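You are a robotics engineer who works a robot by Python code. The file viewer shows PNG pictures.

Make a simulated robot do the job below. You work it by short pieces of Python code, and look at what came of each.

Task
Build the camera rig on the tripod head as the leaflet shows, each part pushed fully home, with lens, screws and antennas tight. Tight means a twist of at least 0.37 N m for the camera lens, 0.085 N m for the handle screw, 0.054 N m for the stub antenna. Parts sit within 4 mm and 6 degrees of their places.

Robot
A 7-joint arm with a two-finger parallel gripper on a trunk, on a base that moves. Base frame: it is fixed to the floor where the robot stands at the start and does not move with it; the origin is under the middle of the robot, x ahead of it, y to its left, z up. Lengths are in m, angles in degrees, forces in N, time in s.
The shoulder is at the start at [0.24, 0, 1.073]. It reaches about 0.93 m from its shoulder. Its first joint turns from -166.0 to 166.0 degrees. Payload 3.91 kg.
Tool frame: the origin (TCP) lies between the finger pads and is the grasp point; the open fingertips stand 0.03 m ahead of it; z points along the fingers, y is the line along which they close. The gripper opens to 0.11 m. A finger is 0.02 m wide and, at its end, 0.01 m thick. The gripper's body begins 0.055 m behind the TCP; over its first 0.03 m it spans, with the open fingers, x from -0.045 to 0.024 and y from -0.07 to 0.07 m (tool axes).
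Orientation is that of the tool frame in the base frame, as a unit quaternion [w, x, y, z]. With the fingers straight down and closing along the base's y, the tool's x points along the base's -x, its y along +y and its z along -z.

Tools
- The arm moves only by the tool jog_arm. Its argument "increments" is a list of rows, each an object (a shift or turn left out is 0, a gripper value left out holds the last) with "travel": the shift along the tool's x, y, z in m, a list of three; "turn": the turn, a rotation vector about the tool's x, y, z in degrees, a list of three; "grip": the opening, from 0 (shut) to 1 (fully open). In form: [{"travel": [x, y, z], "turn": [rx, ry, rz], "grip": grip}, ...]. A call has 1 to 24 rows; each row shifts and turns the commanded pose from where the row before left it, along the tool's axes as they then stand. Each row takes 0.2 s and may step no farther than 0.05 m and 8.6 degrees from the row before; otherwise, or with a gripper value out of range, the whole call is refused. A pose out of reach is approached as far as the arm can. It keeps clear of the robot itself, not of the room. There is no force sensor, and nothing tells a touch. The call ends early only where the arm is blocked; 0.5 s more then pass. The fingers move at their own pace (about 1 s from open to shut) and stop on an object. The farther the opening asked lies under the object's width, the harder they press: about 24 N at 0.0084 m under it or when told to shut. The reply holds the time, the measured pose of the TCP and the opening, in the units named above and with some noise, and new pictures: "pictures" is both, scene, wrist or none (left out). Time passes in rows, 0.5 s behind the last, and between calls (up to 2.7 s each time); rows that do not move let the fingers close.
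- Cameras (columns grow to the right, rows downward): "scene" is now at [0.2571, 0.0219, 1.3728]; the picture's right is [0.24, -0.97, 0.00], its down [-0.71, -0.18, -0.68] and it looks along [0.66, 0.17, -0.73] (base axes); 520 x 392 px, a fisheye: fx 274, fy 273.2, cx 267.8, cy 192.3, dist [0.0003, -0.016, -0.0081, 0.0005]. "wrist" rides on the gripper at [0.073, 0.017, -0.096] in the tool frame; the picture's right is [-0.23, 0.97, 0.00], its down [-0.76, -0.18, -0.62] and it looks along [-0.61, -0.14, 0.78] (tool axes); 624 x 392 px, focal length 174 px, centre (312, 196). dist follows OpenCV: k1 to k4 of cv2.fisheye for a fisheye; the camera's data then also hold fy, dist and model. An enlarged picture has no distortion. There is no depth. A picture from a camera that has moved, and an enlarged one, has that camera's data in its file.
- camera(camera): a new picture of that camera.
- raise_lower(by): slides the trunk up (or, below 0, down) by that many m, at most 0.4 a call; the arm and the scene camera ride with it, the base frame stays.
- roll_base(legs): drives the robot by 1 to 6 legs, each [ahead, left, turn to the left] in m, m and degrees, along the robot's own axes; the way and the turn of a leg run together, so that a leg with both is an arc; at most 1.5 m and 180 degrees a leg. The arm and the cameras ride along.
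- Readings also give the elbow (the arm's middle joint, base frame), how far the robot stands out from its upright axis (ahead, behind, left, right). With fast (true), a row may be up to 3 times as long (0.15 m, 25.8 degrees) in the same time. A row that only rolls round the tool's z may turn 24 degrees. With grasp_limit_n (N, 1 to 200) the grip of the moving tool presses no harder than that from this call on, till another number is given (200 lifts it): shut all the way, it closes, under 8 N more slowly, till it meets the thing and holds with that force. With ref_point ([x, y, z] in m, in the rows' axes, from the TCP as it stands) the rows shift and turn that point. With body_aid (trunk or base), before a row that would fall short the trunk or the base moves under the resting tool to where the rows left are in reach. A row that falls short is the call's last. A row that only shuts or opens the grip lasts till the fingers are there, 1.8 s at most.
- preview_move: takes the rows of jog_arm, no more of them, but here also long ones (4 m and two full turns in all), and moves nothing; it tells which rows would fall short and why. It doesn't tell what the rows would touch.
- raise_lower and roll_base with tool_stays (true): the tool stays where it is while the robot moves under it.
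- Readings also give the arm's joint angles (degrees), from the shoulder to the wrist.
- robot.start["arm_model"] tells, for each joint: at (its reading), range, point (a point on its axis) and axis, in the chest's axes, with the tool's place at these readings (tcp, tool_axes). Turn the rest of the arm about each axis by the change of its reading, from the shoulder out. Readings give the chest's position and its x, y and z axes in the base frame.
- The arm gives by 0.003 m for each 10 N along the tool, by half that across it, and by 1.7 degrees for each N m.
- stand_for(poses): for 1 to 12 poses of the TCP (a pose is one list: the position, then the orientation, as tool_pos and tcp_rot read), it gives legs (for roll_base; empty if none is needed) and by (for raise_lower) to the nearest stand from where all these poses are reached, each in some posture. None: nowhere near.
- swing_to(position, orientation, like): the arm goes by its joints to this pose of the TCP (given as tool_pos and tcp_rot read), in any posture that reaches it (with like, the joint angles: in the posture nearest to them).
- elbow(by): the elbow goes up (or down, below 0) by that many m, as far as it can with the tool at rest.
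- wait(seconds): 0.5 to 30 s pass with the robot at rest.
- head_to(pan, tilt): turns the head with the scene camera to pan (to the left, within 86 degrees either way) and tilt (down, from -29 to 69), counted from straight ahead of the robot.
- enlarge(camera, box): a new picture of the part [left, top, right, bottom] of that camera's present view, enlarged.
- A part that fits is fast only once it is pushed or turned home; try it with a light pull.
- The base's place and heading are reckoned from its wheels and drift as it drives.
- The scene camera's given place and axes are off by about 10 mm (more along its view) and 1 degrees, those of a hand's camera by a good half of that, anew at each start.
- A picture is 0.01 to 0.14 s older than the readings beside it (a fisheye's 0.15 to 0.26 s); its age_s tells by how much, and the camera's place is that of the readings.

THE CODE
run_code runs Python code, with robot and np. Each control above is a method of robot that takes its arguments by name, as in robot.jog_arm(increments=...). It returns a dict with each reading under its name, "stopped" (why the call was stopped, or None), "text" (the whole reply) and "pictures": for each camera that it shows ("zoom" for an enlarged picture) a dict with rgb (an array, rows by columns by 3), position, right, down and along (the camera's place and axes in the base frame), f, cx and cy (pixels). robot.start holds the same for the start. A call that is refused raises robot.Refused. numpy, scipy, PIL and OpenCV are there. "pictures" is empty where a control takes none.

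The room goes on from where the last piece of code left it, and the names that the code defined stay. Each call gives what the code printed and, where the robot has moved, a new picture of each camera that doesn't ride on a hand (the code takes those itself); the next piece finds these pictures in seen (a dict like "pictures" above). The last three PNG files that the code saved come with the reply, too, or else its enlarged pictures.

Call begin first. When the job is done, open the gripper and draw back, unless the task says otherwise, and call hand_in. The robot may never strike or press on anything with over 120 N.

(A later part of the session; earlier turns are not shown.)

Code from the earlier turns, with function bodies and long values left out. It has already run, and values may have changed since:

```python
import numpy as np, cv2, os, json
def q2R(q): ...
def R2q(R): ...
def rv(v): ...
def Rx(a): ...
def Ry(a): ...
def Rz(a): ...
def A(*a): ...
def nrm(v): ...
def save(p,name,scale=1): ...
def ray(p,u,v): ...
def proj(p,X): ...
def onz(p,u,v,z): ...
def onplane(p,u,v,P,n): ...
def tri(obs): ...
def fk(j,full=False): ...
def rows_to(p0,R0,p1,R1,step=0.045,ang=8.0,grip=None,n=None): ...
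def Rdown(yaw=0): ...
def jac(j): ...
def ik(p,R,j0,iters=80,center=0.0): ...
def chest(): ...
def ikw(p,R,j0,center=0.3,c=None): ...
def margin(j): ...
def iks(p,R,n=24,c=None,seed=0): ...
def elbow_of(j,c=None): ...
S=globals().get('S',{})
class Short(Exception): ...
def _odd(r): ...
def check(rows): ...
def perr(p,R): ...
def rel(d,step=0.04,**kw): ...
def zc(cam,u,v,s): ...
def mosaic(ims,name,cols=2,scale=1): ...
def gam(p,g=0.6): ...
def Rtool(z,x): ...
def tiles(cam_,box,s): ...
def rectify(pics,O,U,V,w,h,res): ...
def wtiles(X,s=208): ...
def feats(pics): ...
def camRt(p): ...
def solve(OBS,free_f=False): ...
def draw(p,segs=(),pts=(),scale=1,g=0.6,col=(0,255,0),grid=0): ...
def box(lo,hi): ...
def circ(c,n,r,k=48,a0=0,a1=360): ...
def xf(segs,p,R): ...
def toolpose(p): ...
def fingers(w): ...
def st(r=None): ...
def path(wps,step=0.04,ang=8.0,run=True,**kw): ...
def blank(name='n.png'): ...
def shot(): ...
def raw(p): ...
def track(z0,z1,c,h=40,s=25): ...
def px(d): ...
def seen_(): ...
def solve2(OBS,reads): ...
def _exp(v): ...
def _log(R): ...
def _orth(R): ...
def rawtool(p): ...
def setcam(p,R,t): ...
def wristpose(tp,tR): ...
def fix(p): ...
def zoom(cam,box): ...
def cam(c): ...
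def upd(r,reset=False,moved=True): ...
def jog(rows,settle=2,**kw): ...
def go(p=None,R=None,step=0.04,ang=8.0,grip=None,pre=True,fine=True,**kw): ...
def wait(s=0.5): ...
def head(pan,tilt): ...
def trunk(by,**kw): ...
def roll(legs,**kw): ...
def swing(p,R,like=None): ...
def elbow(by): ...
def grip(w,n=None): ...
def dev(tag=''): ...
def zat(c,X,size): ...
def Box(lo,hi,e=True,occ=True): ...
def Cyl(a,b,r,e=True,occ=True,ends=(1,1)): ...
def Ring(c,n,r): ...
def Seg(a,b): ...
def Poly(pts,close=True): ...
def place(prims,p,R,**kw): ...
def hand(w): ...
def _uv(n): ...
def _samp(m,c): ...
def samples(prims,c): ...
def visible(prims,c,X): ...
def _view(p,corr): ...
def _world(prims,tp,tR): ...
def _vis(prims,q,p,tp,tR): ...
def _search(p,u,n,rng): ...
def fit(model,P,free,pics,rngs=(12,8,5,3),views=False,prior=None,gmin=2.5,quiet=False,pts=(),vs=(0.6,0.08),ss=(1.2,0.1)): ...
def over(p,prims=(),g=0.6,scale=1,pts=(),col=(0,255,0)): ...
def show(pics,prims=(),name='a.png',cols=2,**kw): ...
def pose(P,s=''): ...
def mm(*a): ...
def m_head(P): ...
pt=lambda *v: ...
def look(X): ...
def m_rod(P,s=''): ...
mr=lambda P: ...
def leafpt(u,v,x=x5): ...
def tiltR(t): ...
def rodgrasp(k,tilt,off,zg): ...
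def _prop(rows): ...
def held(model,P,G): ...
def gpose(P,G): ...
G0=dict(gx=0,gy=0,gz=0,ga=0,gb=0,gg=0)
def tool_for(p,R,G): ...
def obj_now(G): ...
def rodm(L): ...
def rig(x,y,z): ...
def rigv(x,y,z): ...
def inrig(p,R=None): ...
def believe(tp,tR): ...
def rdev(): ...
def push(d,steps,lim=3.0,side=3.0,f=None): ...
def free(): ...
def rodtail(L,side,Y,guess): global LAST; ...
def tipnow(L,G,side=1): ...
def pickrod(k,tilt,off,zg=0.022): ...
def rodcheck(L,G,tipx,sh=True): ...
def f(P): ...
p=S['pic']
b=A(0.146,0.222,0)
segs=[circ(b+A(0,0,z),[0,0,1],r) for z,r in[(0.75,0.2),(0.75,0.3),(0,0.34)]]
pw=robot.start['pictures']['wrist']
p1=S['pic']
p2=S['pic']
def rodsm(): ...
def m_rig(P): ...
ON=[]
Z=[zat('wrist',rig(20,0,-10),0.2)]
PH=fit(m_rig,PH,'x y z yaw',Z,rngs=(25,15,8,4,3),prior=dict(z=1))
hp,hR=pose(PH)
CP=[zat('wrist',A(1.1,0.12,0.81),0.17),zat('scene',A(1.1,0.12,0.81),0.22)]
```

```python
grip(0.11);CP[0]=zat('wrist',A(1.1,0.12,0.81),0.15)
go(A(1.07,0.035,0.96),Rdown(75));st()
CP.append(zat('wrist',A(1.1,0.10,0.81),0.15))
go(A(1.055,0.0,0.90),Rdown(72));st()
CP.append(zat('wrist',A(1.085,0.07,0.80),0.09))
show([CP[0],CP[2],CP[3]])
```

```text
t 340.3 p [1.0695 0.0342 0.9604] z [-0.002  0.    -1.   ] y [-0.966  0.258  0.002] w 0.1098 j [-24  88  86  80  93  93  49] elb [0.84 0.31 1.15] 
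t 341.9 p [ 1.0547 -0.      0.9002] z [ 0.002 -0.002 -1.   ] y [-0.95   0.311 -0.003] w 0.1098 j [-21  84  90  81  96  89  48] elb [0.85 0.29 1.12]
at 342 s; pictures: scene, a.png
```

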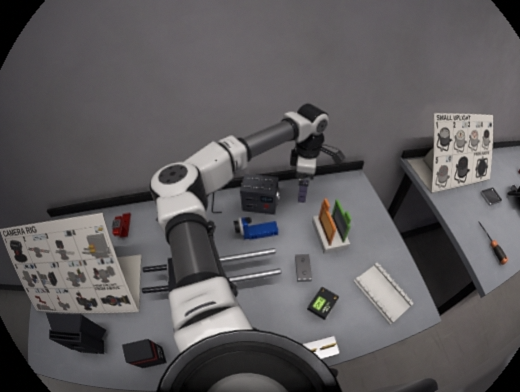

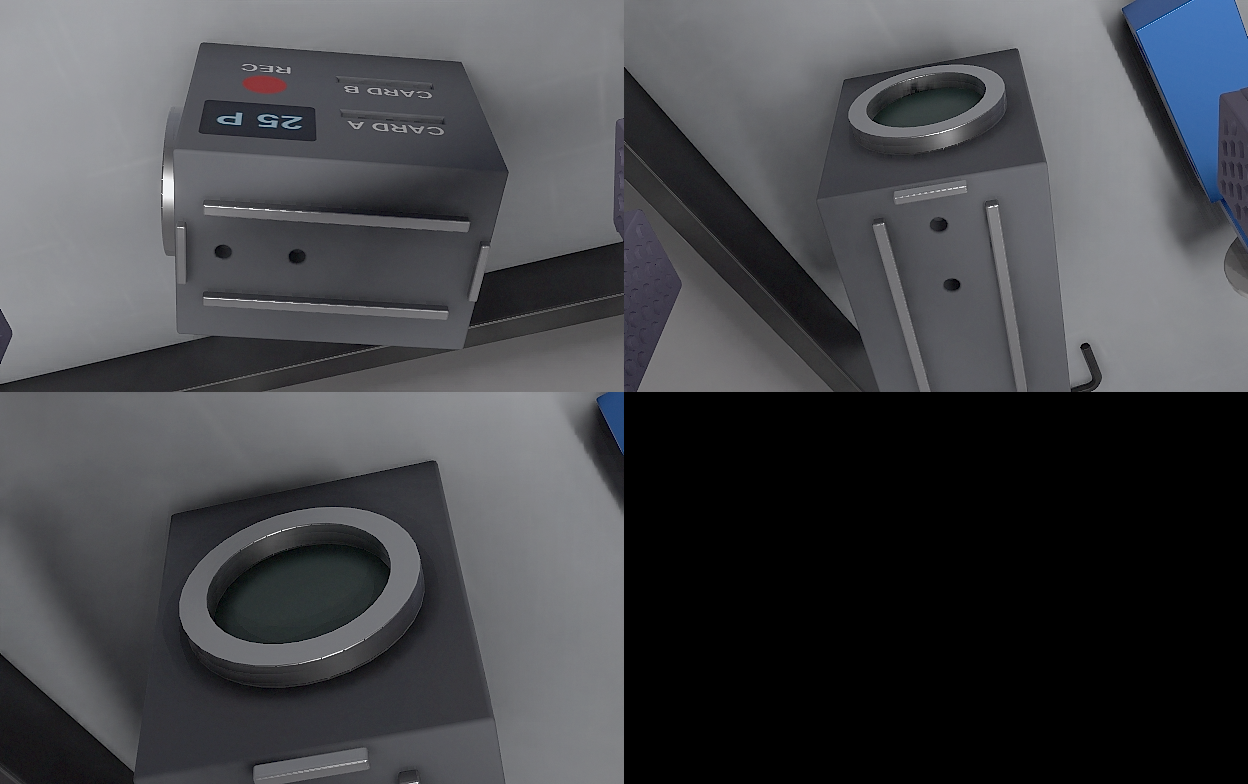

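```python
mod=r'''
def l_cam(P):
    L,W,H=P['L']/2,P['W']/2,P['H'];m=[Box(mm(-L,-W,0),mm(L,W,H))]
    m+=[Cyl(mm(L,0,P['mz']),mm(L+P['ml'],0,P['mz']),P['mr']/1000),Ring(mm(L+P['ml'],0,P['mz']),[1,0,0],P['mi']/1000)]
    m+=[Ring(mm(P['h1'],0,H),[0,0,1],P['hr']/1000),Ring(mm(P['h2'],0,H),[0,0,1],P['hr']/1000)]
    for s in(1,-1):
        m.append(Box(mm(-P['sl'],min(s*P['si'],s*P['so']),H),mm(P['sl'],max(s*P['si'],s*P['so']),H+P['rh'])))
        m.append(Box(mm(min(s*P['ei'],s*P['eo']),-P['el'],H),mm(max(s*P['ei'],s*P['eo']),P['el'],H+P['rh'])))
    for z in(P['za'],P['zb']):
        x,w,h=P['cx'],P['cw']/2,P['ch']/2;m+=Poly([mm(x-w,-W,z-h),mm(x+w,-W,z-h),mm(x+w,-W,z+h),mm(x-w,-W,z+h)])
    m+=Poly([mm(P['d0'],-W,P['d2']),mm(P['d1'],-W,P['d2']),mm(P['d1'],-W,P['d3']),mm(P['d0'],-W,P['d3'])])
    return m
def m_cam(P): return place(l_cam(P),*pose(P))
def pt(*v,s=''): return lambda P:pose(P,s)[0]+pose(P,s)[1]@mm(*[eval(e,{},P) if isinstance(e,str) else e for e in v])
def ptsof(pic,lst,off=(0,0)): return [(pic,pt(*e.split(',')),u-off[0],v-off[1]) for e,u,v in lst]
'''
open('models.py','a').write(mod);exec(mod)
a,s_,b,c=CP
PC=dict(x=1100,y=120,z=750,yaw=-105,L=110,W=76,H=100,mz=50,ml=8,mr=31,mi=24,h1=40,h2=15,hr=3,sl=45,si=16,so=19,ei=52,eo=55,el=12,rh=4,za=60,zb=30,cx=-20,cw=38,ch=5,d0=10,d1=45,d2=58,d3=85)
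pts=ptsof(a,[('L/2,-W/2,H',174,150),('-L/2,-W/2,H',508,172),('-L/2,W/2,H',464,349),('L/2,W/2,H',178,332),('L/2,-W/2,0',201,43),('-L/2,-W/2,0',461,62),('h1,0,H',223,252),('h2,0,H',297,256),('d1,-W/2,d2',205,99),('d0,-W/2,d3',316,141)])
pts+=ptsof(b,[('L/2,W/2,H',194,199),('L/2,-W/2,H',422,164),('L/2,-W/2,0',393,48),('L/2,W/2,0',220,80),('h1,0,H',314,225),('h2,0,H',327,285),('L/2+ml,0,mz',303,101)])
pts+=ptsof(c,[('L/2,W/2,0',172,122),('L/2,-W/2,0',437,69),('L/2,-W/2,H',494,326),('L/2+ml,0,mz',299,189)])
pts+=ptsof(s_,[('-L/2,-W/2,H',107,246),('L/2,-W/2,H',364,269),('L/2,W/2,H',379,149),('L/2,-W/2,0',354,413),('-L/2,-W/2,0',122,385),('cx-cw/2,-W/2,za',148,303),('cx+cw/2,-W/2,za',231,313),('cx-cw/2,-W/2,zb',152,350),('cx+cw/2,-W/2,zb',233,360)])
PC=fit(m_cam,PC,'x y z yaw L W H h1 h2 mz ml cx cw za zb d0 d1 d2 d3',[],pts=pts,views=True,prior=dict(ml=2))
PC=fit(m_cam,PC,'mz ml mr mi hr sl si so ei eo el rh ch',CP,rngs=(14,10,6,4))
PC=fit(m_cam,PC,[k for k in PC if k!='_corr'],CP,rngs=(6,4,3),views=True)
show([a,b,c,s_],m_cam(PC))
```

```text
fit n 60 med 0.35 inl 0.87 | x=1104.76(0.53) y=125.65(0.53) z=749.66(1.09) yaw=-106.49(0.15) L=109.54(0.41) W=74.85(0.36) H=98.37(0.54) h1=38.21(0.43) h2=12.23(0.44) mz=50.16(1.55) ml=6.29(0.98) cx=-20.48(0.44) cw=37.49(0.65) za=61.59(0.90) zb=28.82(0.93) d0=8.49(0.53) d1=48.22(0.58) d2=56.24(1.46) d3=84.73(1.28)
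  pts [-0.4 -0.1  0.6  0.2 -0.5 -0.9 -0.3  0.3 -0.5  0.6  0.8  0.7  0.2 -0.7  0.  -0.2  0.   0.  -0.   0.  -1.3  1.9  0.1 -1.4  0.5 -0.1  0.2 -0.1  0.9 -0.4  1.2
 -0.3 -0.7 -0.6  0.4  1.1 -1.2 -1.  -0.1  0.1  0.2  0.3  0.3 -2.5 -4.4  2.1  1.6 -0.3  1.2 -0.1  1.1  0.8 -0.2  0.3  0.  -0.3  0.1  0.3  0.1 -0.4]
   ('s', 7, 145) [ 0.24  0.85 -0.05  0.04 -0.01  0.01]
   ('v', 145) [-0.12  0.01 -0.07  0.   -0.   -0.01]
   ('v', 147) [-0.52 -0.31 -0.04 -0.02  0.01  0.03]
   ('v', 149) [ 0.58  0.08  0.13 -0.   -0.04  0.  ]
fit n 2069 med 1.0 inl 0.59 | mz=49.90(0.18) ml=6.89(0.13) mr=28.88(0.09) mi=22.17(0.15) hr=2.89(0.10) sl=44.64(0.08) si=17.28(0.15) so=20.16(0.13) ei=51.27(0.11) eo=53.72(0.13) el=11.76(0.07) rh=4.29(0.12) ch=3.41(0.57)
fit n 2086 med 0.34 inl 0.93 | x=1104.92(0.46) y=125.54(0.45) z=749.62(0.89) yaw=-106.61(0.09) L=109.77(0.31) W=75.68(0.28) H=98.90(0.44) mz=50.59(0.41) ml=6.97(0.16) mr=28.91(0.10) mi=22.14(0.14) h1=38.13(0.18) h2=12.15(0.18) hr=2.90(0.08) sl=44.59(0.12) si=16.80(0.12) so=20.69(0.12) ei=51.03(0.15) eo=53.77(0.15) el=11.67(0.07) rh=3.97(0.15) za=62.87(0.55) zb=31.00(0.58) cx=-19.70(0.16) cw=37.59(0.28) ch=3.58(0.51) d0=8.38(0.24) d1=47.94(0.26) d2=58.18(0.65) d3=86.21(0.61)
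   ('s', 7, 145) [ 0.24  0.16  0.54  0.04 -0.03 -0.  ]
   ('v', 145) [ 0.09 -0.01 -0.32  0.   -0.   -0.01]
   ('v', 147) [-0.54 -0.25  0.25 -0.03  0.01  0.02]
   ('v', 149) [ 0.4   0.22 -0.06 -0.   -0.05 -0.  ]
at 342 s; pictures: a.png
```

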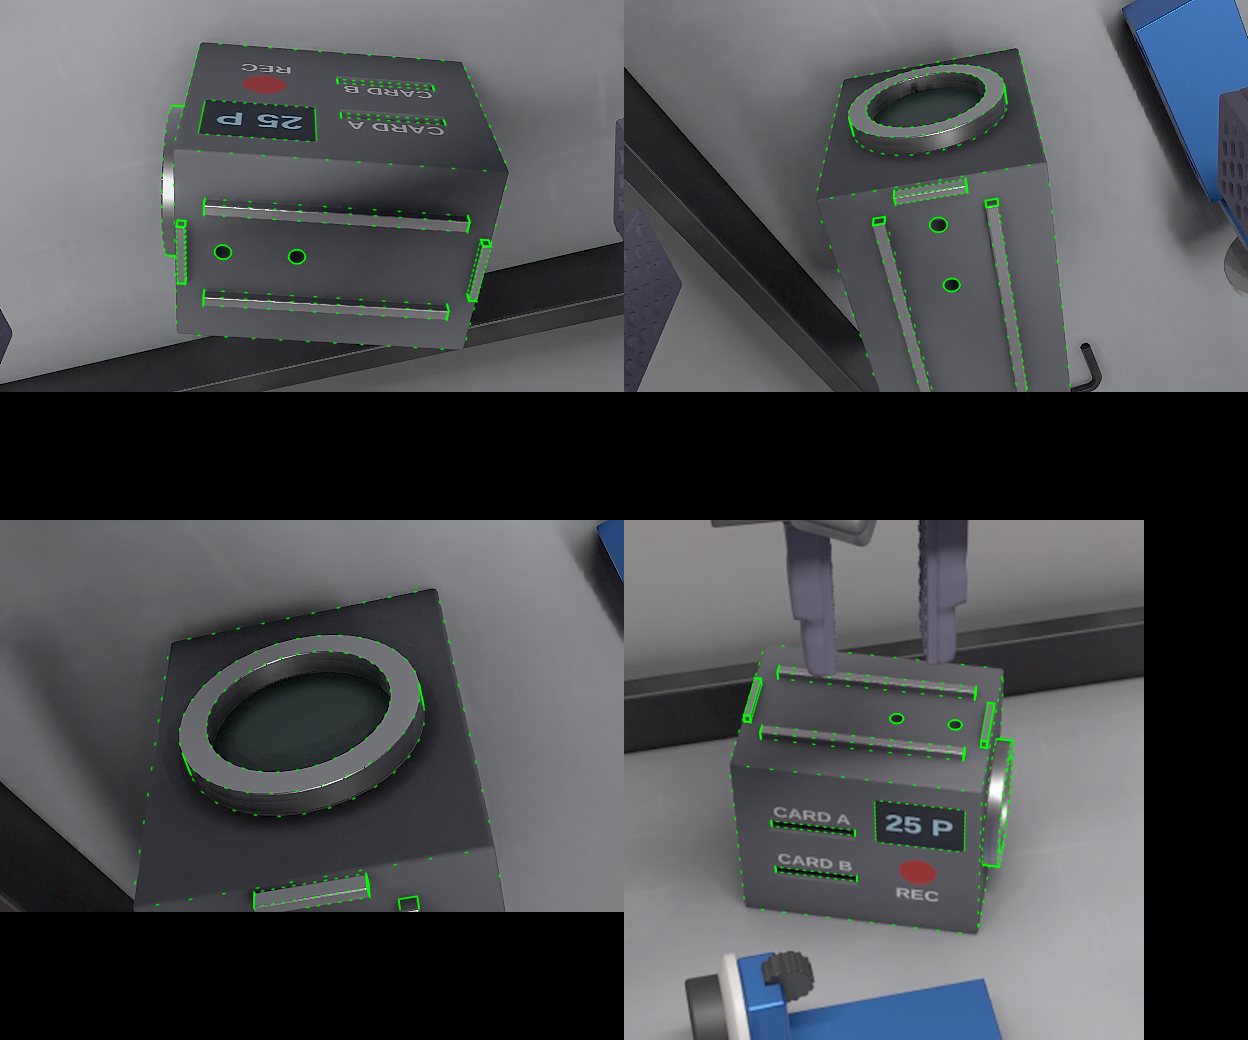

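```python
print(onz(a,0,384,0.749),onz(a,624,243,0.749))
ps=cam('scene');print([onz(ps,u,v,0.749) for u,v in[(60,213),(360,170)]])
PC.update(L=110,W=76,H=99.5);PC=fit(m_cam,PC,'x y z yaw H mz za zb d2 d3',CP,rngs=(4,3),views=True)
cp,cR=pose(PC)
def grasp(p,R,g,Rt):
    """g, Rt: TCP and tool axes in the part's frame"""
    return p+R@g,R@Rt,(-Rt.T@g,Rt.T)
gp,gR,G=grasp(cp,cR,mm(0,0,85),tiltR(0))
rel([0,0,0.06]);grip(0.096);go(gp+A(0,0,0.075),gR);st()
z=zat('scene',gp+A(0,0,0.04),0.3);z2=zat('wrist',gp,0.15);show([z,z2],m_cam(PC))
```

```text
[ 1.2113 -0.0792  0.749 ] [1.1912 0.2584 0.749 ]
[array([1.1615, 0.9487, 0.749 ]), array([ 1.2243, -0.2865,  0.749 ])]
fit n 2086 med 0.34 inl 0.93 | x=1105.05(0.37) y=125.64(0.38) z=749.47(0.59) yaw=-106.62(0.08) H=98.83(0.37) mz=50.56(0.36) za=62.97(0.50) zb=31.06(0.54) d2=58.32(0.60) d3=86.36(0.55)
   ('s', 7, 145) [ 0.09  0.27  0.66  0.04 -0.02 -0.  ]
   ('v', 145) [ 0.07  0.1  -0.31  0.01  0.   -0.01]
   ('v', 147) [-0.5  -0.29  0.27 -0.03  0.01  0.02]
   ('v', 149) [ 0.41  0.13 -0.12  0.   -0.05  0.  ]
t 346.0 p [1.1054 0.1256 0.9093] z [-0.001  0.003 -1.   ] y [-0.959  0.284  0.002] w 0.0957 j [-30  85  89  75  95  90  62] elb [0.82 0.35 1.12]
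at 346 s; pictures: scene, a.png
```

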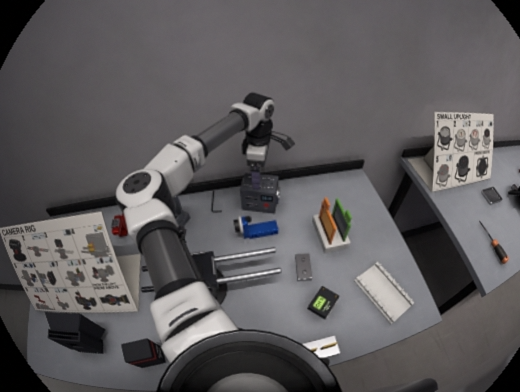

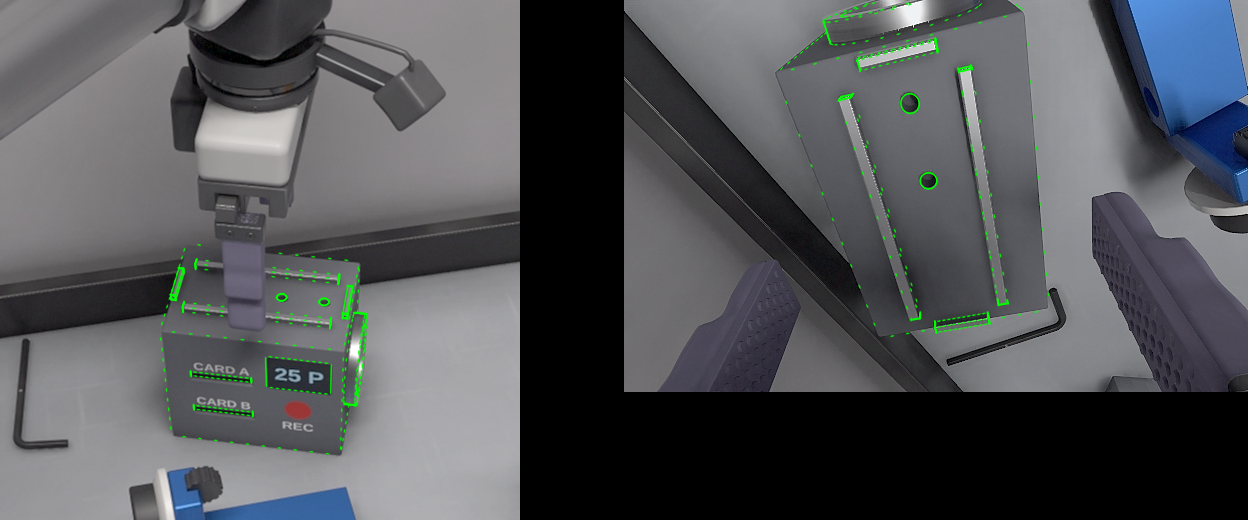

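```python
go(gp+A(0,0,0.02),gR,step=0.02);go(gp,gR,step=0.01);print(grip(0));dev()
rel([0,0,0.02],step=0.01);dev();rel([0,0,0.15],step=0.03);st();dev()
def inhand(lm,G,Z,world=(),free='gx gy gz ga gb gg',prior=None,rngs=(10,6,4,3),views=True,quiet=False):
    f=lambda P:held(lm,P,G)+list(world)
    pr=dict(gx=1.5,gy=.4,gz=1.5,ga=.4,gb=1,gg=.4);pr.update(prior or {})
    PG=fit(f,G0,free,Z,rngs=rngs,views=views,prior=pr,ss=(2,0.1),quiet=quiet)
    _,tp,tR=_view(Z[0],PG['_corr']);G2=gpose(PG,G);global LAST;LAST=(Z,f(PG))
    if not quiet: print('part',inrig(tp+tR@G2[0],tR@G2[1]))
    return G2,tp,tR
tp,tR=tool_for(rig(0,0,0),hR,G)
path([(tp+A(0,0,0.05),tR)],step=0.03);go(tp+A(0,0,0.015),tR,step=0.015);st();dev()
look(rig(0,0,30))
Z=[zat('wrist',rig(50,0,60),0.14),zat('wrist',rig(60,0,0),0.12),zat('scene',rig(0,0,40),0.2)]
G2,tp_,tR_=inhand(l_cam(PC),G,Z,m_rig(PH));show(*LAST)
```

```text
0.0759
 dev mm [0.1 0.3 0.4] rot [ 0.01 -0.07 -0.08] w 0.0759
 dev mm [-0.5  0.6 -1.1] rot [-0.03  0.02  0.08] w 0.0759
t 352.8 p [1.1056 0.1264 1.0043] z [ 0.001  0.001 -1.   ] y [-0.958  0.285 -0.001] w 0.0759 j [-30  93  84  74  89  97  62] elb [0.82 0.35 1.17] 
 dev mm [ 1.   0.5 -0.2] rot [0.06 0.08 0.1 ] w 0.0759
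t 357.6 p [0.8175 0.3282 0.9681] z [ 0.  0. -1.] y [-0.998 -0.063 -0.   ] w 0.0759 j [-88  85  86 134  91  96  41] elb [0.54 0.56 1.14] 
 dev mm [-0.3 -0.6  1.8] rot [ 0.02 -0.15  0.02] w 0.0759
fit n 1676 med 0.38 inl 0.89 | gx=0.89(0.05) gy=-0.26(0.10) gz=0.16(0.21) ga=-0.09(0.09) gb=0.08(0.07) gg=-0.05(0.09)
   ('s', 8, 160) [-1.01 -0.76  1.26  0.03  0.   -0.  ]
   ('v', 160) [-0.21 -0.26  0.48  0.    0.02 -0.01]
part (array([ 1.58, -0.39, 16.59]), array([-0.28, -0.17,  0.02]))
at 359 s; pictures: scene, a.png
```

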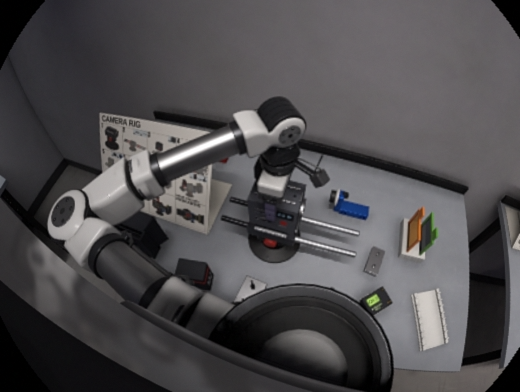

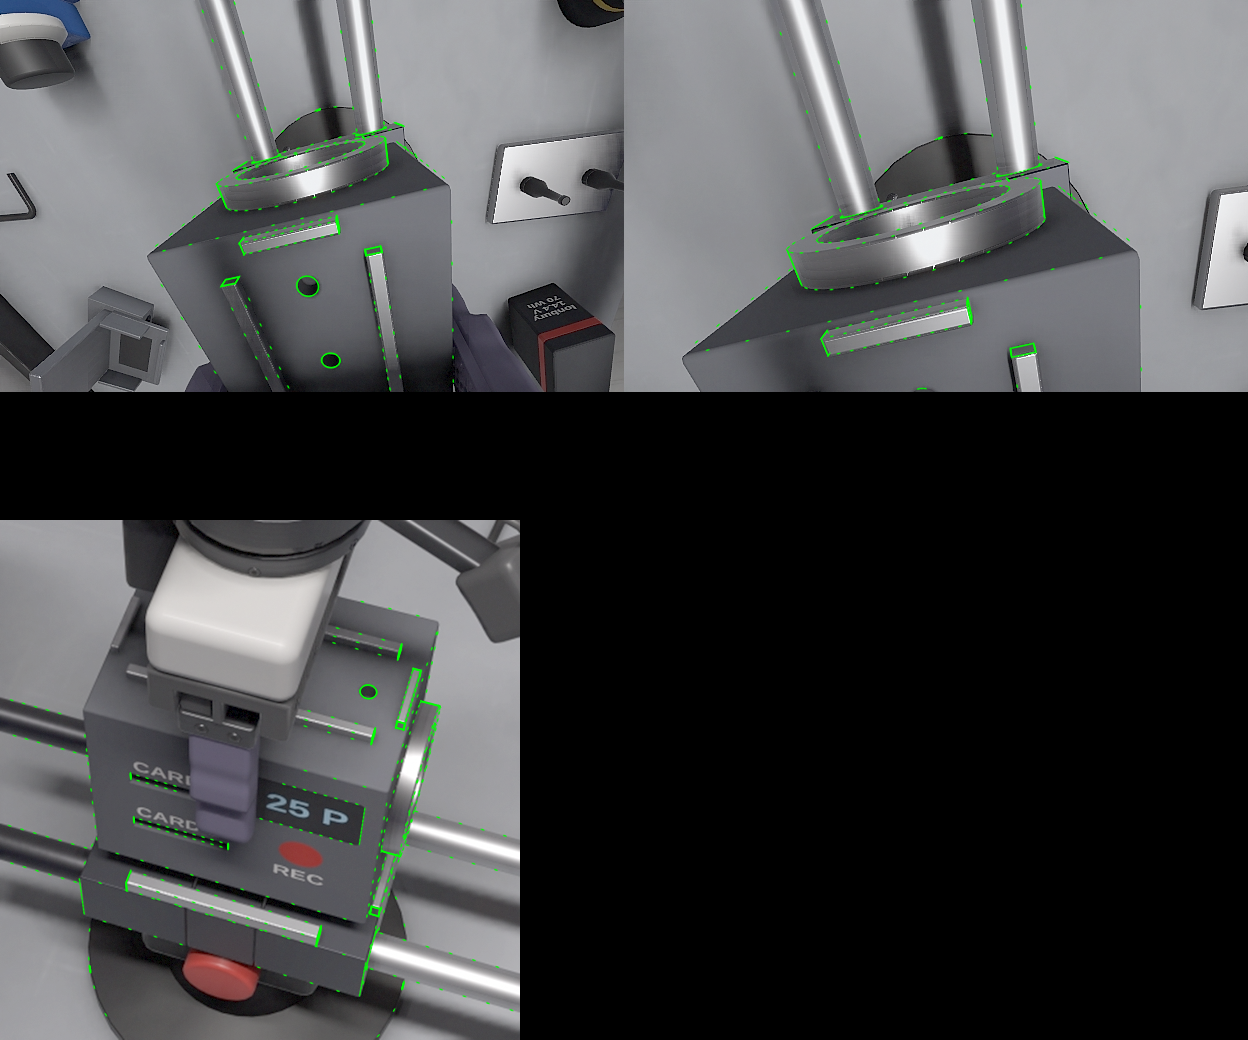

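```python
G=G2;believe(tp_,tR_);S['contact']=True
go(*tool_for(rig(0,0,9),hR,G),fine=False)
def camcheck(sh=False):
    Z=[zat('wrist',rig(50,0,60),0.14),zat('wrist',rig(60,0,0),0.12),zat('scene',rig(0,0,40),0.2)]
    G2,tp_,tR_=inhand(l_cam(PC),G,Z,m_rig(PH),quiet=True);return inrig(tp_+tR_@G2[0],tR_@G2[1])
e=camcheck();print(e)
rel(rigv(-e[0][0],-e[0][1],0))
push([0,0,-1],[3,3,2,2,2,2,2],lim=4.5,f=camcheck);show([LAST[0][2]],LAST[1])
```

```text
(array([0.29, 0.26, 9.59]), array([ 0.04,  0.01, -0.03]))
  in 3.0 dev [0.2 0.5 1.7] rot [ 0.11 -0.02  0.05] w 0.0759 (array([-0.29, -0.33,  6.26]), array([ 0.04,  0.02, -0.01]))
  in 6.0 dev [ 0.3 -0.5  1.7] rot [0.06 0.   0.09] w 0.0759 (array([-0.01, -0.46,  3.06]), array([ 0.08, -0.01, -0.01]))
  in 8.0 dev [1.3 0.2 1.2] rot [ 0.18 -0.04  0.06] w 0.0759 (array([ 0.27, -0.57,  1.11]), array([ 0.08,  0.01, -0.04]))
  in 10.0 dev [ 0.6 -0.2  2.2] rot [ 0.12 -0.05 -0.02] w 0.0759 (array([ 0.15, -0.47, -0.07]), array([ 0.01, -0.  , -0.04]))
  in 12.0 dev [ 0.5 -0.1  4.2] rot [ 0.05 -0.06 -0.03] w 0.0759 (array([ 0.09,  0.06, -1.35]), array([-0.03,  0.  , -0.05]))
  in 14.0 dev [ 0.2 -0.8  6.8] rot [0.14 0.07 0.09] w 0.0759 (array([-0.06,  0.75, -3.17]), array([ 0.02,  0.01, -0.05]))
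  stop: lag
at 365 s; pictures: scene, a.png
```

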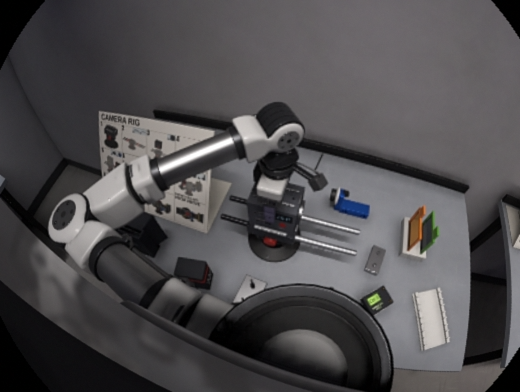

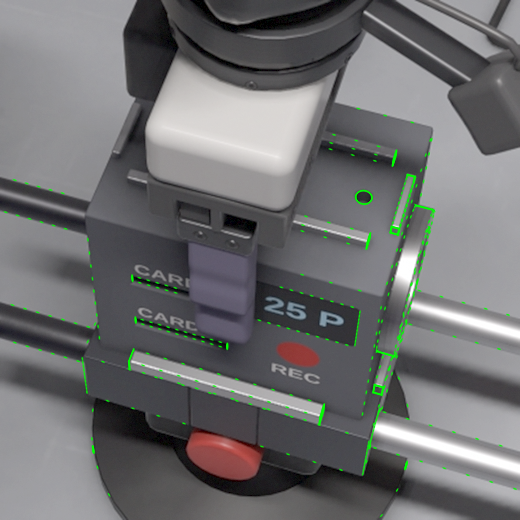

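```python
push([0,0,-1],[1.5],lim=9)
push([0,0,1],[4,2,1.5,1.5,1],lim=3.5)
blank()
```

```text
in 1.5 dev [1.2 0.4 8.6] rot [-0.08  0.05  0.12] w 0.0759 
  in 4.0 dev [1.2 0.4 4.6] rot [-0.08  0.05  0.12] w 0.0759 
  in 6.0 dev [1.2 0.4 2.6] rot [-0.08  0.05  0.12] w 0.0759 
  in 7.5 dev [1.2 0.4 1. ] rot [-0.11  0.05  0.12] w 0.0759 
  in 9.0 dev [ 1.2  0.4 -0.5] rot [-0.13  0.05  0.11] w 0.0759 
  in 10.0 dev [ 1.2  0.4 -1.5] rot [-0.14  0.05  0.11] w 0.0759
at 369 s; pictures: scene, n.png
```

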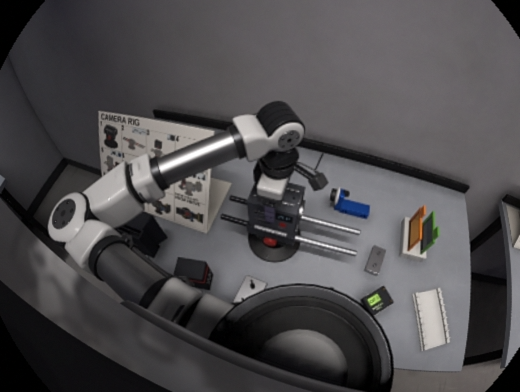

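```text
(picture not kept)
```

```python
rel([0,0,-0.003]);grip(0.10);free();rel([0,0,0.09])
ON=l_cam(PC)
go(rig(100,-40,170),None)
roll([[-0.22,0.0,0]]);st()
look(rig(0,-38,40))
Z=[zat('scene',rig(0,0,20),0.24)]
go(A(0.68,0.25,1.03),Rdown(30));Z.append(zat('wrist',rig(0,0,30),0.2))
PH=fit(m_rig,PH,'x y z yaw',Z,rngs=(20,12,8,4,3),prior=dict(z=1),views=True);hp,hR=pose(PH)
go(A(0.60,0.07,0.87),Rdown(0));st();look(A(0.62,0.06,0.78))
KP=[zat('wrist',A(0.615,0.055,0.775),0.09),zat('scene',A(0.615,0.055,0.775),0.13)]
show([Z[1],KP[0],Z[0],KP[1]],m_rig(PH))
```

```text
None []
base [0.0437, 0.1996, 0.2]
t 377.1 p [0.5713 0.2264 1.0382] z [ 0.001  0.001 -1.   ] y [-0.998 -0.066 -0.001] w 0.1002 j [-77  98  74 141  72  93  20] elb [0.39 0.54 1.21] 
fit n 935 med 0.44 inl 0.93 | x=818.03(0.67) y=327.80(0.61) z=869.02(0.57) yaw=-86.45(0.11)
   ('s', 10, 179) [ 0.02 -0.22  0.05  0.01 -0.02 -0.03]
   ('v', 179) [0. 0. 0. 0. 0. 0.]
   ('v', 181) [-0.01  0.05 -0.34  0.02 -0.06  0.01]
t 384.8 p [0.5999 0.0693 0.8698] z [-0.002 -0.002 -1.   ] y [-0.     1.    -0.002] w 0.1002 j [-44  86 100 133 100  85  90] elb [0.56 0.43 1.11]
at 387 s; pictures: scene, a.png
```

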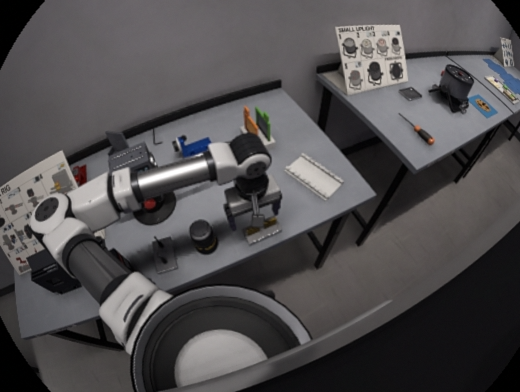

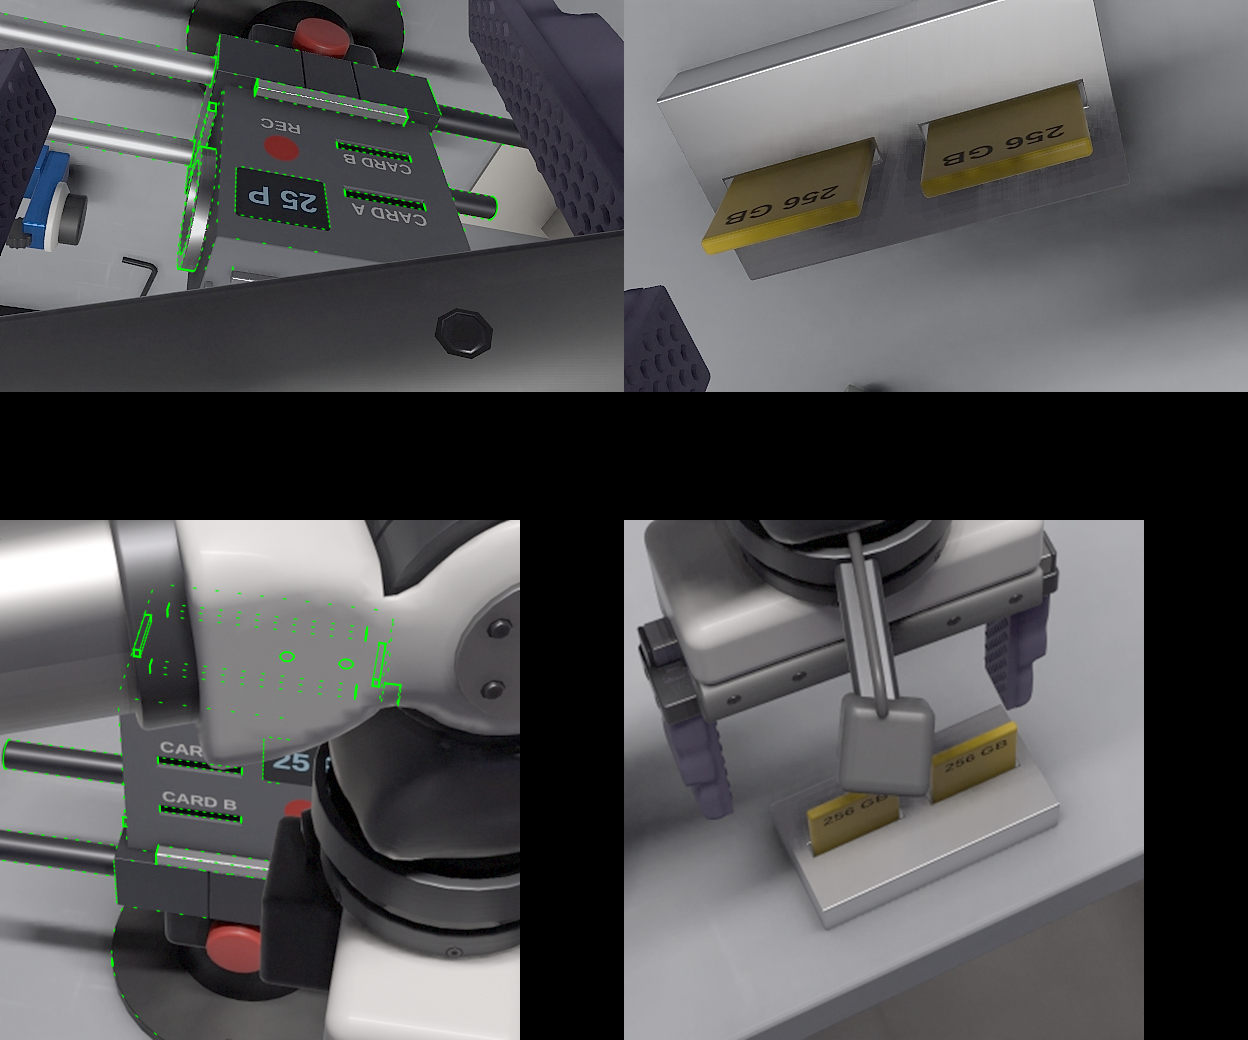

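```python
go(A(0.625,0.02,0.85),Rdown(100));st()
KP.append(zat('wrist',A(0.615,0.055,0.775),0.08))
go(A(0.66,0.05,0.86),Rdown(170));st()
KP.append(zat('wrist',A(0.615,0.055,0.775),0.08))
show(KP[2:])
```

```text
t 390.5 p [0.6259 0.0202 0.8495] z [-0.001 -0.003 -1.   ] y [-0.985 -0.174  0.001] w 0.1002 j [-36  75  97 124 106  93  -8] elb [0.58 0.38 1.05] 
t 393.5 p [0.6597 0.0506 0.8607] z [ 0.001  0.    -1.   ] y [-0.175 -0.985 -0.   ] w 0.1002 j [-41  72  92 122 106  97 -70] elb [0.56 0.4  1.03]
at 394 s; pictures: scene, a.png
```

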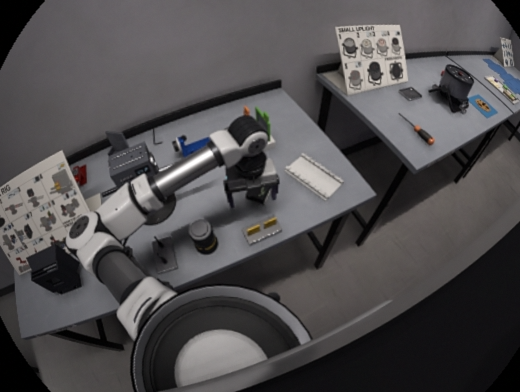

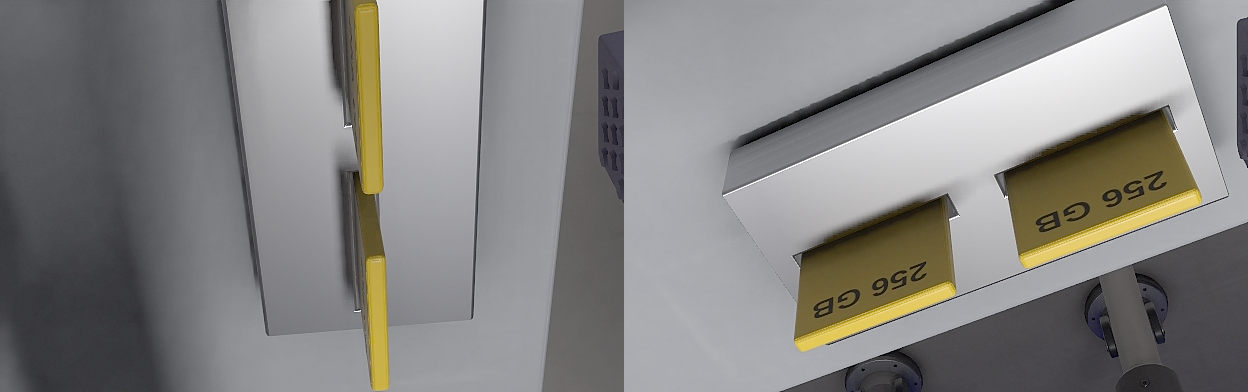

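```python
def l_card(P,Lc=None): return [Box(mm(-P['cw']/2,-P['ct']/2,-(Lc or P['cl'])),mm(P['cw']/2,P['ct']/2,0))]
def m_cards(P):
    m=[]
    for s in P.get('_which','12') if False else WHICH: m+=place(l_card(P),*pose(P,s))
    return m+place([Box(mm(-P['L']/2,-P['W']/2,-P['H']),mm(P['L']/2,P['W']/2,0))],*pose(P))
WHICH='12'
a,s_,b,c=KP
PK=dict(x=615,y=55,z=764,yaw=-85,L=100,W=44,H=15,cw=36,ct=3.5,cl=36)
for s,y in(('1',30),('2',78)): PK.update({'x'+s:615,'y'+s:y,'z'+s:790,'yaw'+s:-85,'roll'+s:0,'pitch'+s:0})
pts=[(a,pt('cw/2',0,0,s='1'),80,248),(a,pt('-cw/2',0,0,s='1'),235,212),(a,pt('cw/2',0,0,s='2'),298,191),(a,pt('-cw/2',0,0,s='2'),468,149),
(b,pt('-cw/2',0,0,s='1'),372,192),(b,pt('cw/2',0,0,s='2'),375,259),(b,pt('-cw/2',0,0,s='2'),380,388),
(c,pt('-cw/2',0,0,s='2'),174,345),(c,pt('cw/2',0,0,s='2'),329,287),(c,pt('-cw/2',0,0,s='1'),399,262),(c,pt('cw/2',0,0,s='1'),574,196)]
pts+=ptsof(a,[('L/2,-W/2,0',33,101),('L/2,W/2,0',127,279),('-L/2,W/2,0',505,183),('L/2,-W/2,-H',54,74)])+ptsof(b,[('-L/2,W/2,0',268,335),('-L/2,-W/2,0',473,319)])+ptsof(c,[('-L/2,W/2,0',99,195),('L/2,W/2,0',541,5),('L/2,-W/2,0',605,195),('-L/2,W/2,-H',106,150)])
PK=fit(m_cards,PK,'x y z yaw L W H cw x1 y1 z1 yaw1 x2 y2 z2 yaw2',[],pts=pts,views=True)
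PK=fit(m_cards,PK,'x y z yaw L W H cw ct x1 y1 z1 yaw1 roll1 x2 y2 z2 yaw2 roll2',KP,rngs=(8,5,3),views=True)
show([a,c],m_cards(PK))
```

```text
fit n 42 med 0.62 inl 0.83 | x=604.40(0.39) y=48.67(0.41) z=765.19(0.79) yaw=-86.41(0.15) L=100.17(0.45) W=49.30(0.30) H=18.28(0.61) cw=35.34(0.23) x1=606.21(0.40) y1=23.56(0.40) z1=794.19(0.70) yaw1=-87.18(0.50) x2=603.12(0.40) y2=73.64(0.44) z2=794.14(0.69) yaw2=-86.70(0.42)
  pts [ 0.6  0.8 -1.5 -1.4  1.8  0.7 -1.8 -0.5 -0.4  0.5  0.5 -1.8 -0.6  1.1 -0.5  0.1 -0.2  0.8 -1.4 -1.   1.   0.8 -0.1  0.2 -0.   0.9  0.8  0.   0.7 -0.6  0.6
 -0.1 -0.5 -0.4 -0.6 -0.7  0.8 -0.6 -0.6  0.5  1.3  1. ]
   ('v', 183) [ 0.1   0.11 -0.13  0.01 -0.01  0.02]
   ('v', 185) [ 0.28 -0.49 -0.43 -0.01 -0.01 -0.  ]
   ('v', 187) [-0.37  0.39  0.55 -0.01  0.03 -0.02]
fit n 650 med 0.38 inl 0.89 | x=604.49(0.37) y=48.64(0.39) z=765.85(0.67) yaw=-86.51(0.17) L=100.07(0.33) W=49.38(0.22) H=18.52(0.47) cw=35.68(0.14) ct=3.70(0.10) x1=605.89(0.36) y1=23.57(0.36) z1=794.40(0.60) yaw1=-86.23(0.37) roll1=0.89(0.66) x2=602.77(0.37) y2=73.66(0.39) z2=794.49(0.60) yaw2=-86.18(0.31) roll2=0.49(0.52)
   ('s', 11, 183) [ 0.13  0.64  0.23  0.05 -0.02  0.02]
   ('v', 183) [ 0.31 -0.09 -0.21  0.01 -0.01  0.01]
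   ('v', 185) [ 0.1  -0.54 -0.25 -0.02 -0.    0.01]
   ('v', 187) [-0.44  0.47  0.4  -0.01  0.02 -0.01]
at 394 s; pictures: a.png
```

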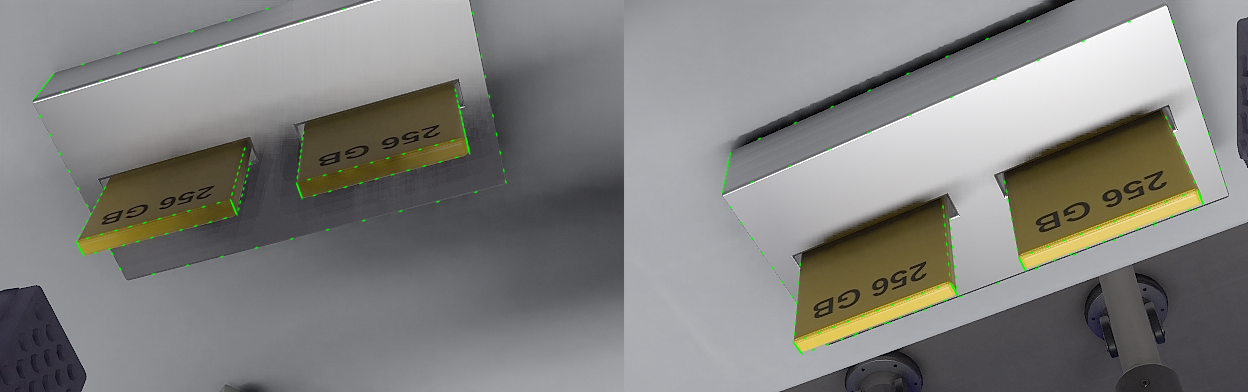

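```python
elbow(0.15);st()
kp,kR=pose(PK,'1');kR=Rz(PK['yaw1'])
gp,gR,G=grasp(kp,kR,mm(0,0,30-11),tiltR(0))
RCARD=hR@Rx(90)   # card z (outward) -> -Y of the rig
print(RCARD[:,2])
tp,tR=tool_for(rig(-20,-38-48,31),RCARD,G);print(tp,tR)
for j in iks(tp,tR): print('  ',j.round(0),round(margin(j)),elbow_of(j))
grip(0.016);path([(gp+A(0,0,0.06),gR)]);go(gp+A(0,0,0.018),gR);st()
z=zat('wrist',kp,0.07);P=fit(m_cards,PK,[],[z],rngs=(8,5,3),views=True,vs=(1,0.08));show([z],m_cards(PK))
```

```text
t 395.5 p [0.6597 0.0506 0.8607] z [ 0.001  0.    -1.   ] y [-0.175 -0.985 -0.   ] w 0.1002 j [-36  97 107 122  93  72 -74] elb [0.59 0.39 1.18] 
[-0.9981 -0.0619  0.    ]
[0.712  0.3413 0.9   ] [[ 0.0619 -0.      0.9981]
 [-0.9981 -0.      0.0619]
 [ 0.     -1.     -0.    ]]
   [  56.  -50.  -53.  132. -139.   24.   13.] 15 [0.1611 0.4331 0.8953]
   [-27. -19.  -2. 132. -51. -34. -45.] 15 [0.2047 0.162  0.7928]
   [-68. -23.  29. 132. -56. -46. -31.] 15 [0.2557 0.0883 0.801 ]
   [ 24. -28. -40. 132. -26. -19. -83.] 15 [0.1595 0.28   0.8133]
   [-24. -20.  -4. 132. 129.  33. 134.] 15 [0.2023 0.1663 0.7928]
   [  69.   46. -128.  132.  -53.  -72.   -9.] 15 [ 0.3974 -0.0153  0.877 ]
   [-92.  84. 135. 132.  55. -60. 148.] 12 [0.2943 0.5566 1.083 ]
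   [-153.   29.  138.  132.  158.   19.   92.] 6 [0.1573 0.2907 0.8169]
   [  48.   68. -129.  132.  138.   93. -170.] 2 [ 0.5223 -0.0219  0.9886]
t 401.1 p [0.6059 0.0239 0.8315] z [-0.001 -0.003 -1.   ] y [-0.998 -0.068  0.001] w 0.0165 j [-31  96 112 127  98  69 -10] elb [0.6  0.36 1.17] 
fit n 115 med 0.4 inl 0.93 | 
   ('v', 191) [ 0.27 -0.06 -0.56  0.01 -0.   -0.  ]
at 401 s; pictures: scene, a.png
```

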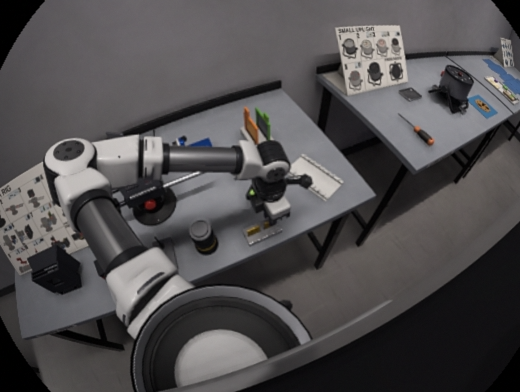

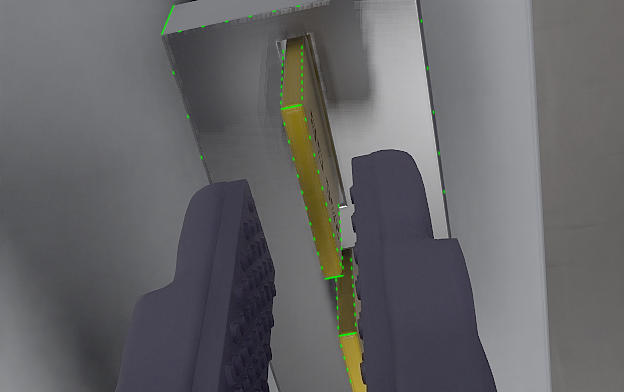

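```python
_,tp_,tR_=_view(z,P['_corr']);believe(tp_,tR_)
go(gp,gR,step=0.006,fine=False);print(grip(0));dev()
rel([0,0,0.025],step=0.005);dev();rel([0,0,0.03]);st()
PK['cl']=42.5
c,R=obj_now(G)
Z=[zat('wrist',c+R@mm(0,0,-20),0.06),zat('scene',c+R@mm(0,0,-20),0.09)]
f=lambda P:held(l_card(P),P,G)
PG=fit(f,dict(G0,cw=PK['cw'],ct=PK['ct'],cl=42.5),'gx gy gz ga gb gg cl',Z,rngs=(12,8,5,3),views=True,prior=dict(gx=.7,gy=.3,gz=.7,ga=.5,gb=1,gg=.3,cl=3),ss=(2,.1));show(Z,f(PG))
def simswing(j1,n=12):
    cp,cR=chest()
    for t in np.linspace(0,1,n):
        j=S['j']*(1-t)+np.array(j1)*t;p,R,pts,_=fk(j,True);p=cp+cR@p;R=cR@R
        print(round(t,2),'tip',(p+R@A(0,0,.06)).round(2),'cam',(p+R@A(.09,.02,-.096)).round(2),'wrist',(cp+cR@pts[5]).round(2),'elb',(cp+cR@pts[3]).round(2))
```

```text
0.0029
 dev mm [-0.3 -1.3 -0.1] rot [ 0.36 -0.19  0.07] w 0.0029
 dev mm [-0.8 -0.3 -0.9] rot [ 0.19 -0.01  0.06] w 0.0029
t 405.6 p [0.606  0.0228 0.8684] z [ 0.001  0.003 -1.   ] y [-0.998 -0.068 -0.001] w 0.0029 j [-32 100 107 128  93  71  -9] elb [0.6  0.37 1.2 ] 
fit n 61 med 0.4 inl 0.93 | gx=-1.22(0.32) gy=0.06(0.16) gz=-0.58(0.61) ga=0.12(0.33) gb=0.23(0.73) gg=0.07(0.28) cl=40.76(1.43)
   ('s', 11, 194) [ 0.02  0.58 -0.1   0.02  0.    0.01]
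   ('v', 194) [-0.   -0.05  0.01 -0.    0.   -0.  ]
at 406 s; pictures: scene, a.png
```

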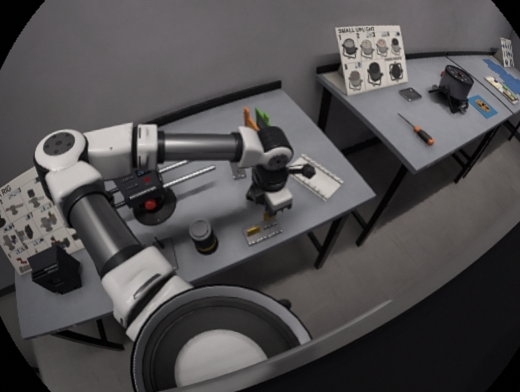

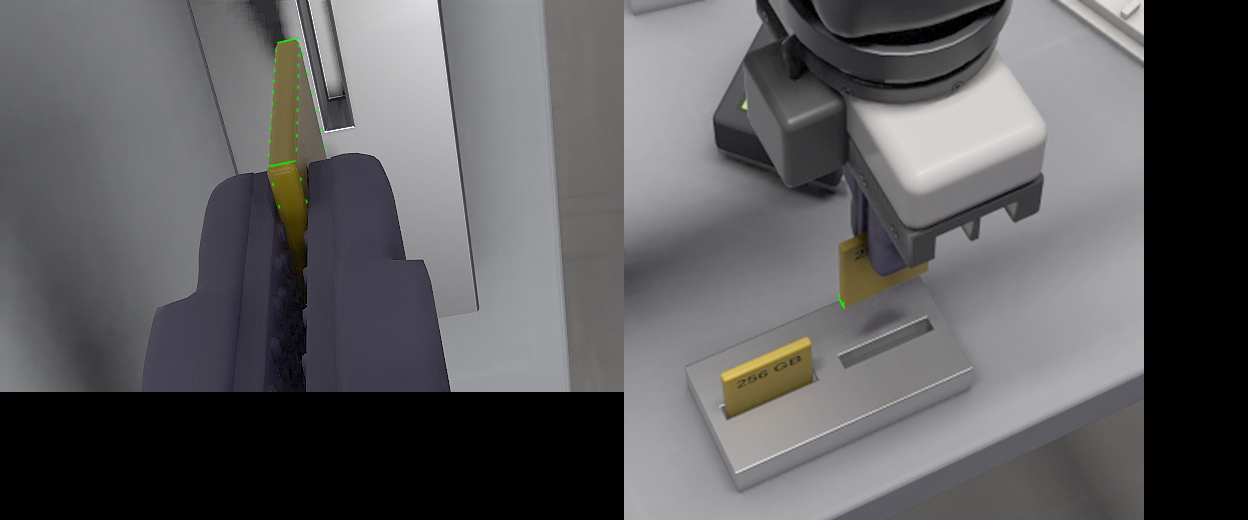

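```python
G=gpose(PG,G);PK['cl']=42
go(A(0.62,0.05,0.98));go(A(0.62,0.25,1.0));st()
tp,tR=tool_for(rig(-20,-38-48,31),RCARD,G)
P1=A(0.69,0.34,1.0)
j1,e=ikw(P1,tR,[-92,84,125,132,55,-60,148],center=0.1);print(j1,e);simswing(j1,8)
```

```text
t 409.9 p [0.6198 0.2505 0.9999] z [ 0.003 -0.    -1.   ] y [-0.998 -0.069 -0.003] w 0.0029 j [-77 106  85 134  76  82  29] elb [0.39 0.53 1.25] 
[-97.2801  96.1036 125.5423 145.8184  42.6738 -59.5055 151.3847] 2.737536428219883e-16
0.0 tip [0.62 0.25 0.94] cam [0.61 0.16 1.1 ] wrist [0.62 0.25 1.21] elb [0.39 0.53 1.25]
0.14 tip [0.62 0.18 0.92] cam [0.58 0.15 1.09] wrist [0.61 0.27 1.17] elb [0.38 0.54 1.23]
0.29 tip [0.64 0.13 0.93] cam [0.57 0.15 1.09] wrist [0.6  0.29 1.14] elb [0.36 0.55 1.22]
0.43 tip [0.67 0.1  0.95] cam [0.56 0.16 1.08] wrist [0.58 0.3  1.1 ] elb [0.34 0.55 1.21]
0.57 tip [0.71 0.12 0.98] cam [0.56 0.17 1.07] wrist [0.56 0.31 1.07] elb [0.32 0.56 1.2 ]
0.71 tip [0.75 0.16 1.  ] cam [0.57 0.18 1.04] wrist [0.54 0.32 1.05] elb [0.3  0.56 1.19]
0.86 tip [0.76 0.25 1.01] cam [0.59 0.2  1.02] wrist [0.51 0.33 1.02] elb [0.28 0.56 1.18]
1.0 tip [0.75 0.34 1.  ] cam [0.6  0.24 0.98] wrist [0.49 0.33 1.  ] elb [0.26 0.56 1.16]
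at 410 s; pictures: scene
```

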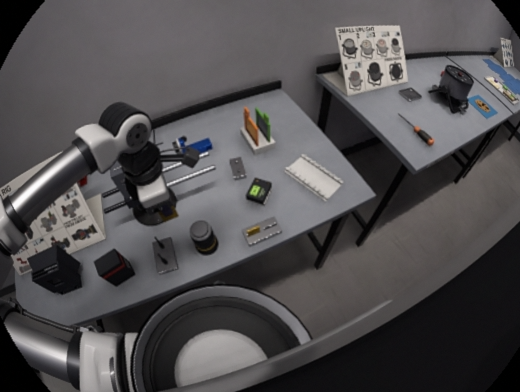

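```python
roll([[-0.08,0.0,0]]);go(A(0.60,0.27,1.02));st()
P1=A(0.68,0.34,1.01)
j1,e=ikw(P1,tR,[-85,90,125,130,50,-55,150],center=0.1);print(j1,e);simswing(j1,5)
swing(P1,tR,j1);st()
go(tp-rigv(0,20,0),tR,step=0.02);st()
look(rig(-20,-38,40))
Z=[zat('wrist',rig(-20,-38,45),0.07),zat('wrist',rig(0,-38,40),0.15),zat('scene',rig(-20,-38,40),0.14)]
show(Z,m_rig(PH)+held(l_card(PK),G0,G))
```

```text
None []
base [-0.0362, 0.1984, 0.2]
t 413.8 p [0.5998 0.2698 1.0205] z [-0.002  0.001 -1.   ] y [-0.997 -0.071  0.002] w 0.0029 j [-72 106  86 122  74  85  37] elb [0.34 0.52 1.25] 
[-86.9488  97.0868 119.4477 136.8903  33.5879 -59.0564 150.4155] 2.412404999899214e-16
0.0 tip [0.6  0.27 0.96] cam [0.59 0.18 1.12] wrist [0.6  0.27 1.23] elb [0.34 0.52 1.25]
0.25 tip [0.63 0.15 0.94] cam [0.56 0.16 1.11] wrist [0.58 0.29 1.16] elb [0.32 0.53 1.23]
0.5 tip [0.68 0.11 0.98] cam [0.55 0.17 1.09] wrist [0.55 0.31 1.11] elb [0.3  0.54 1.21]
0.75 tip [0.74 0.19 1.02] cam [0.57 0.19 1.05] wrist [0.52 0.32 1.05] elb [0.27 0.55 1.19]
1.0 tip [0.74 0.34 1.01] cam [0.59 0.24 0.99] wrist [0.48 0.33 1.01] elb [0.25 0.56 1.17]
Traceback (most recent call last):
  File "code68", line 5, in <module>
    swing(P1,tR,j1);st()
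    ~~~~~^^^^^^^^^^
Refused: it found no way there; nothing moved
at 414 s; pictures: scene
```

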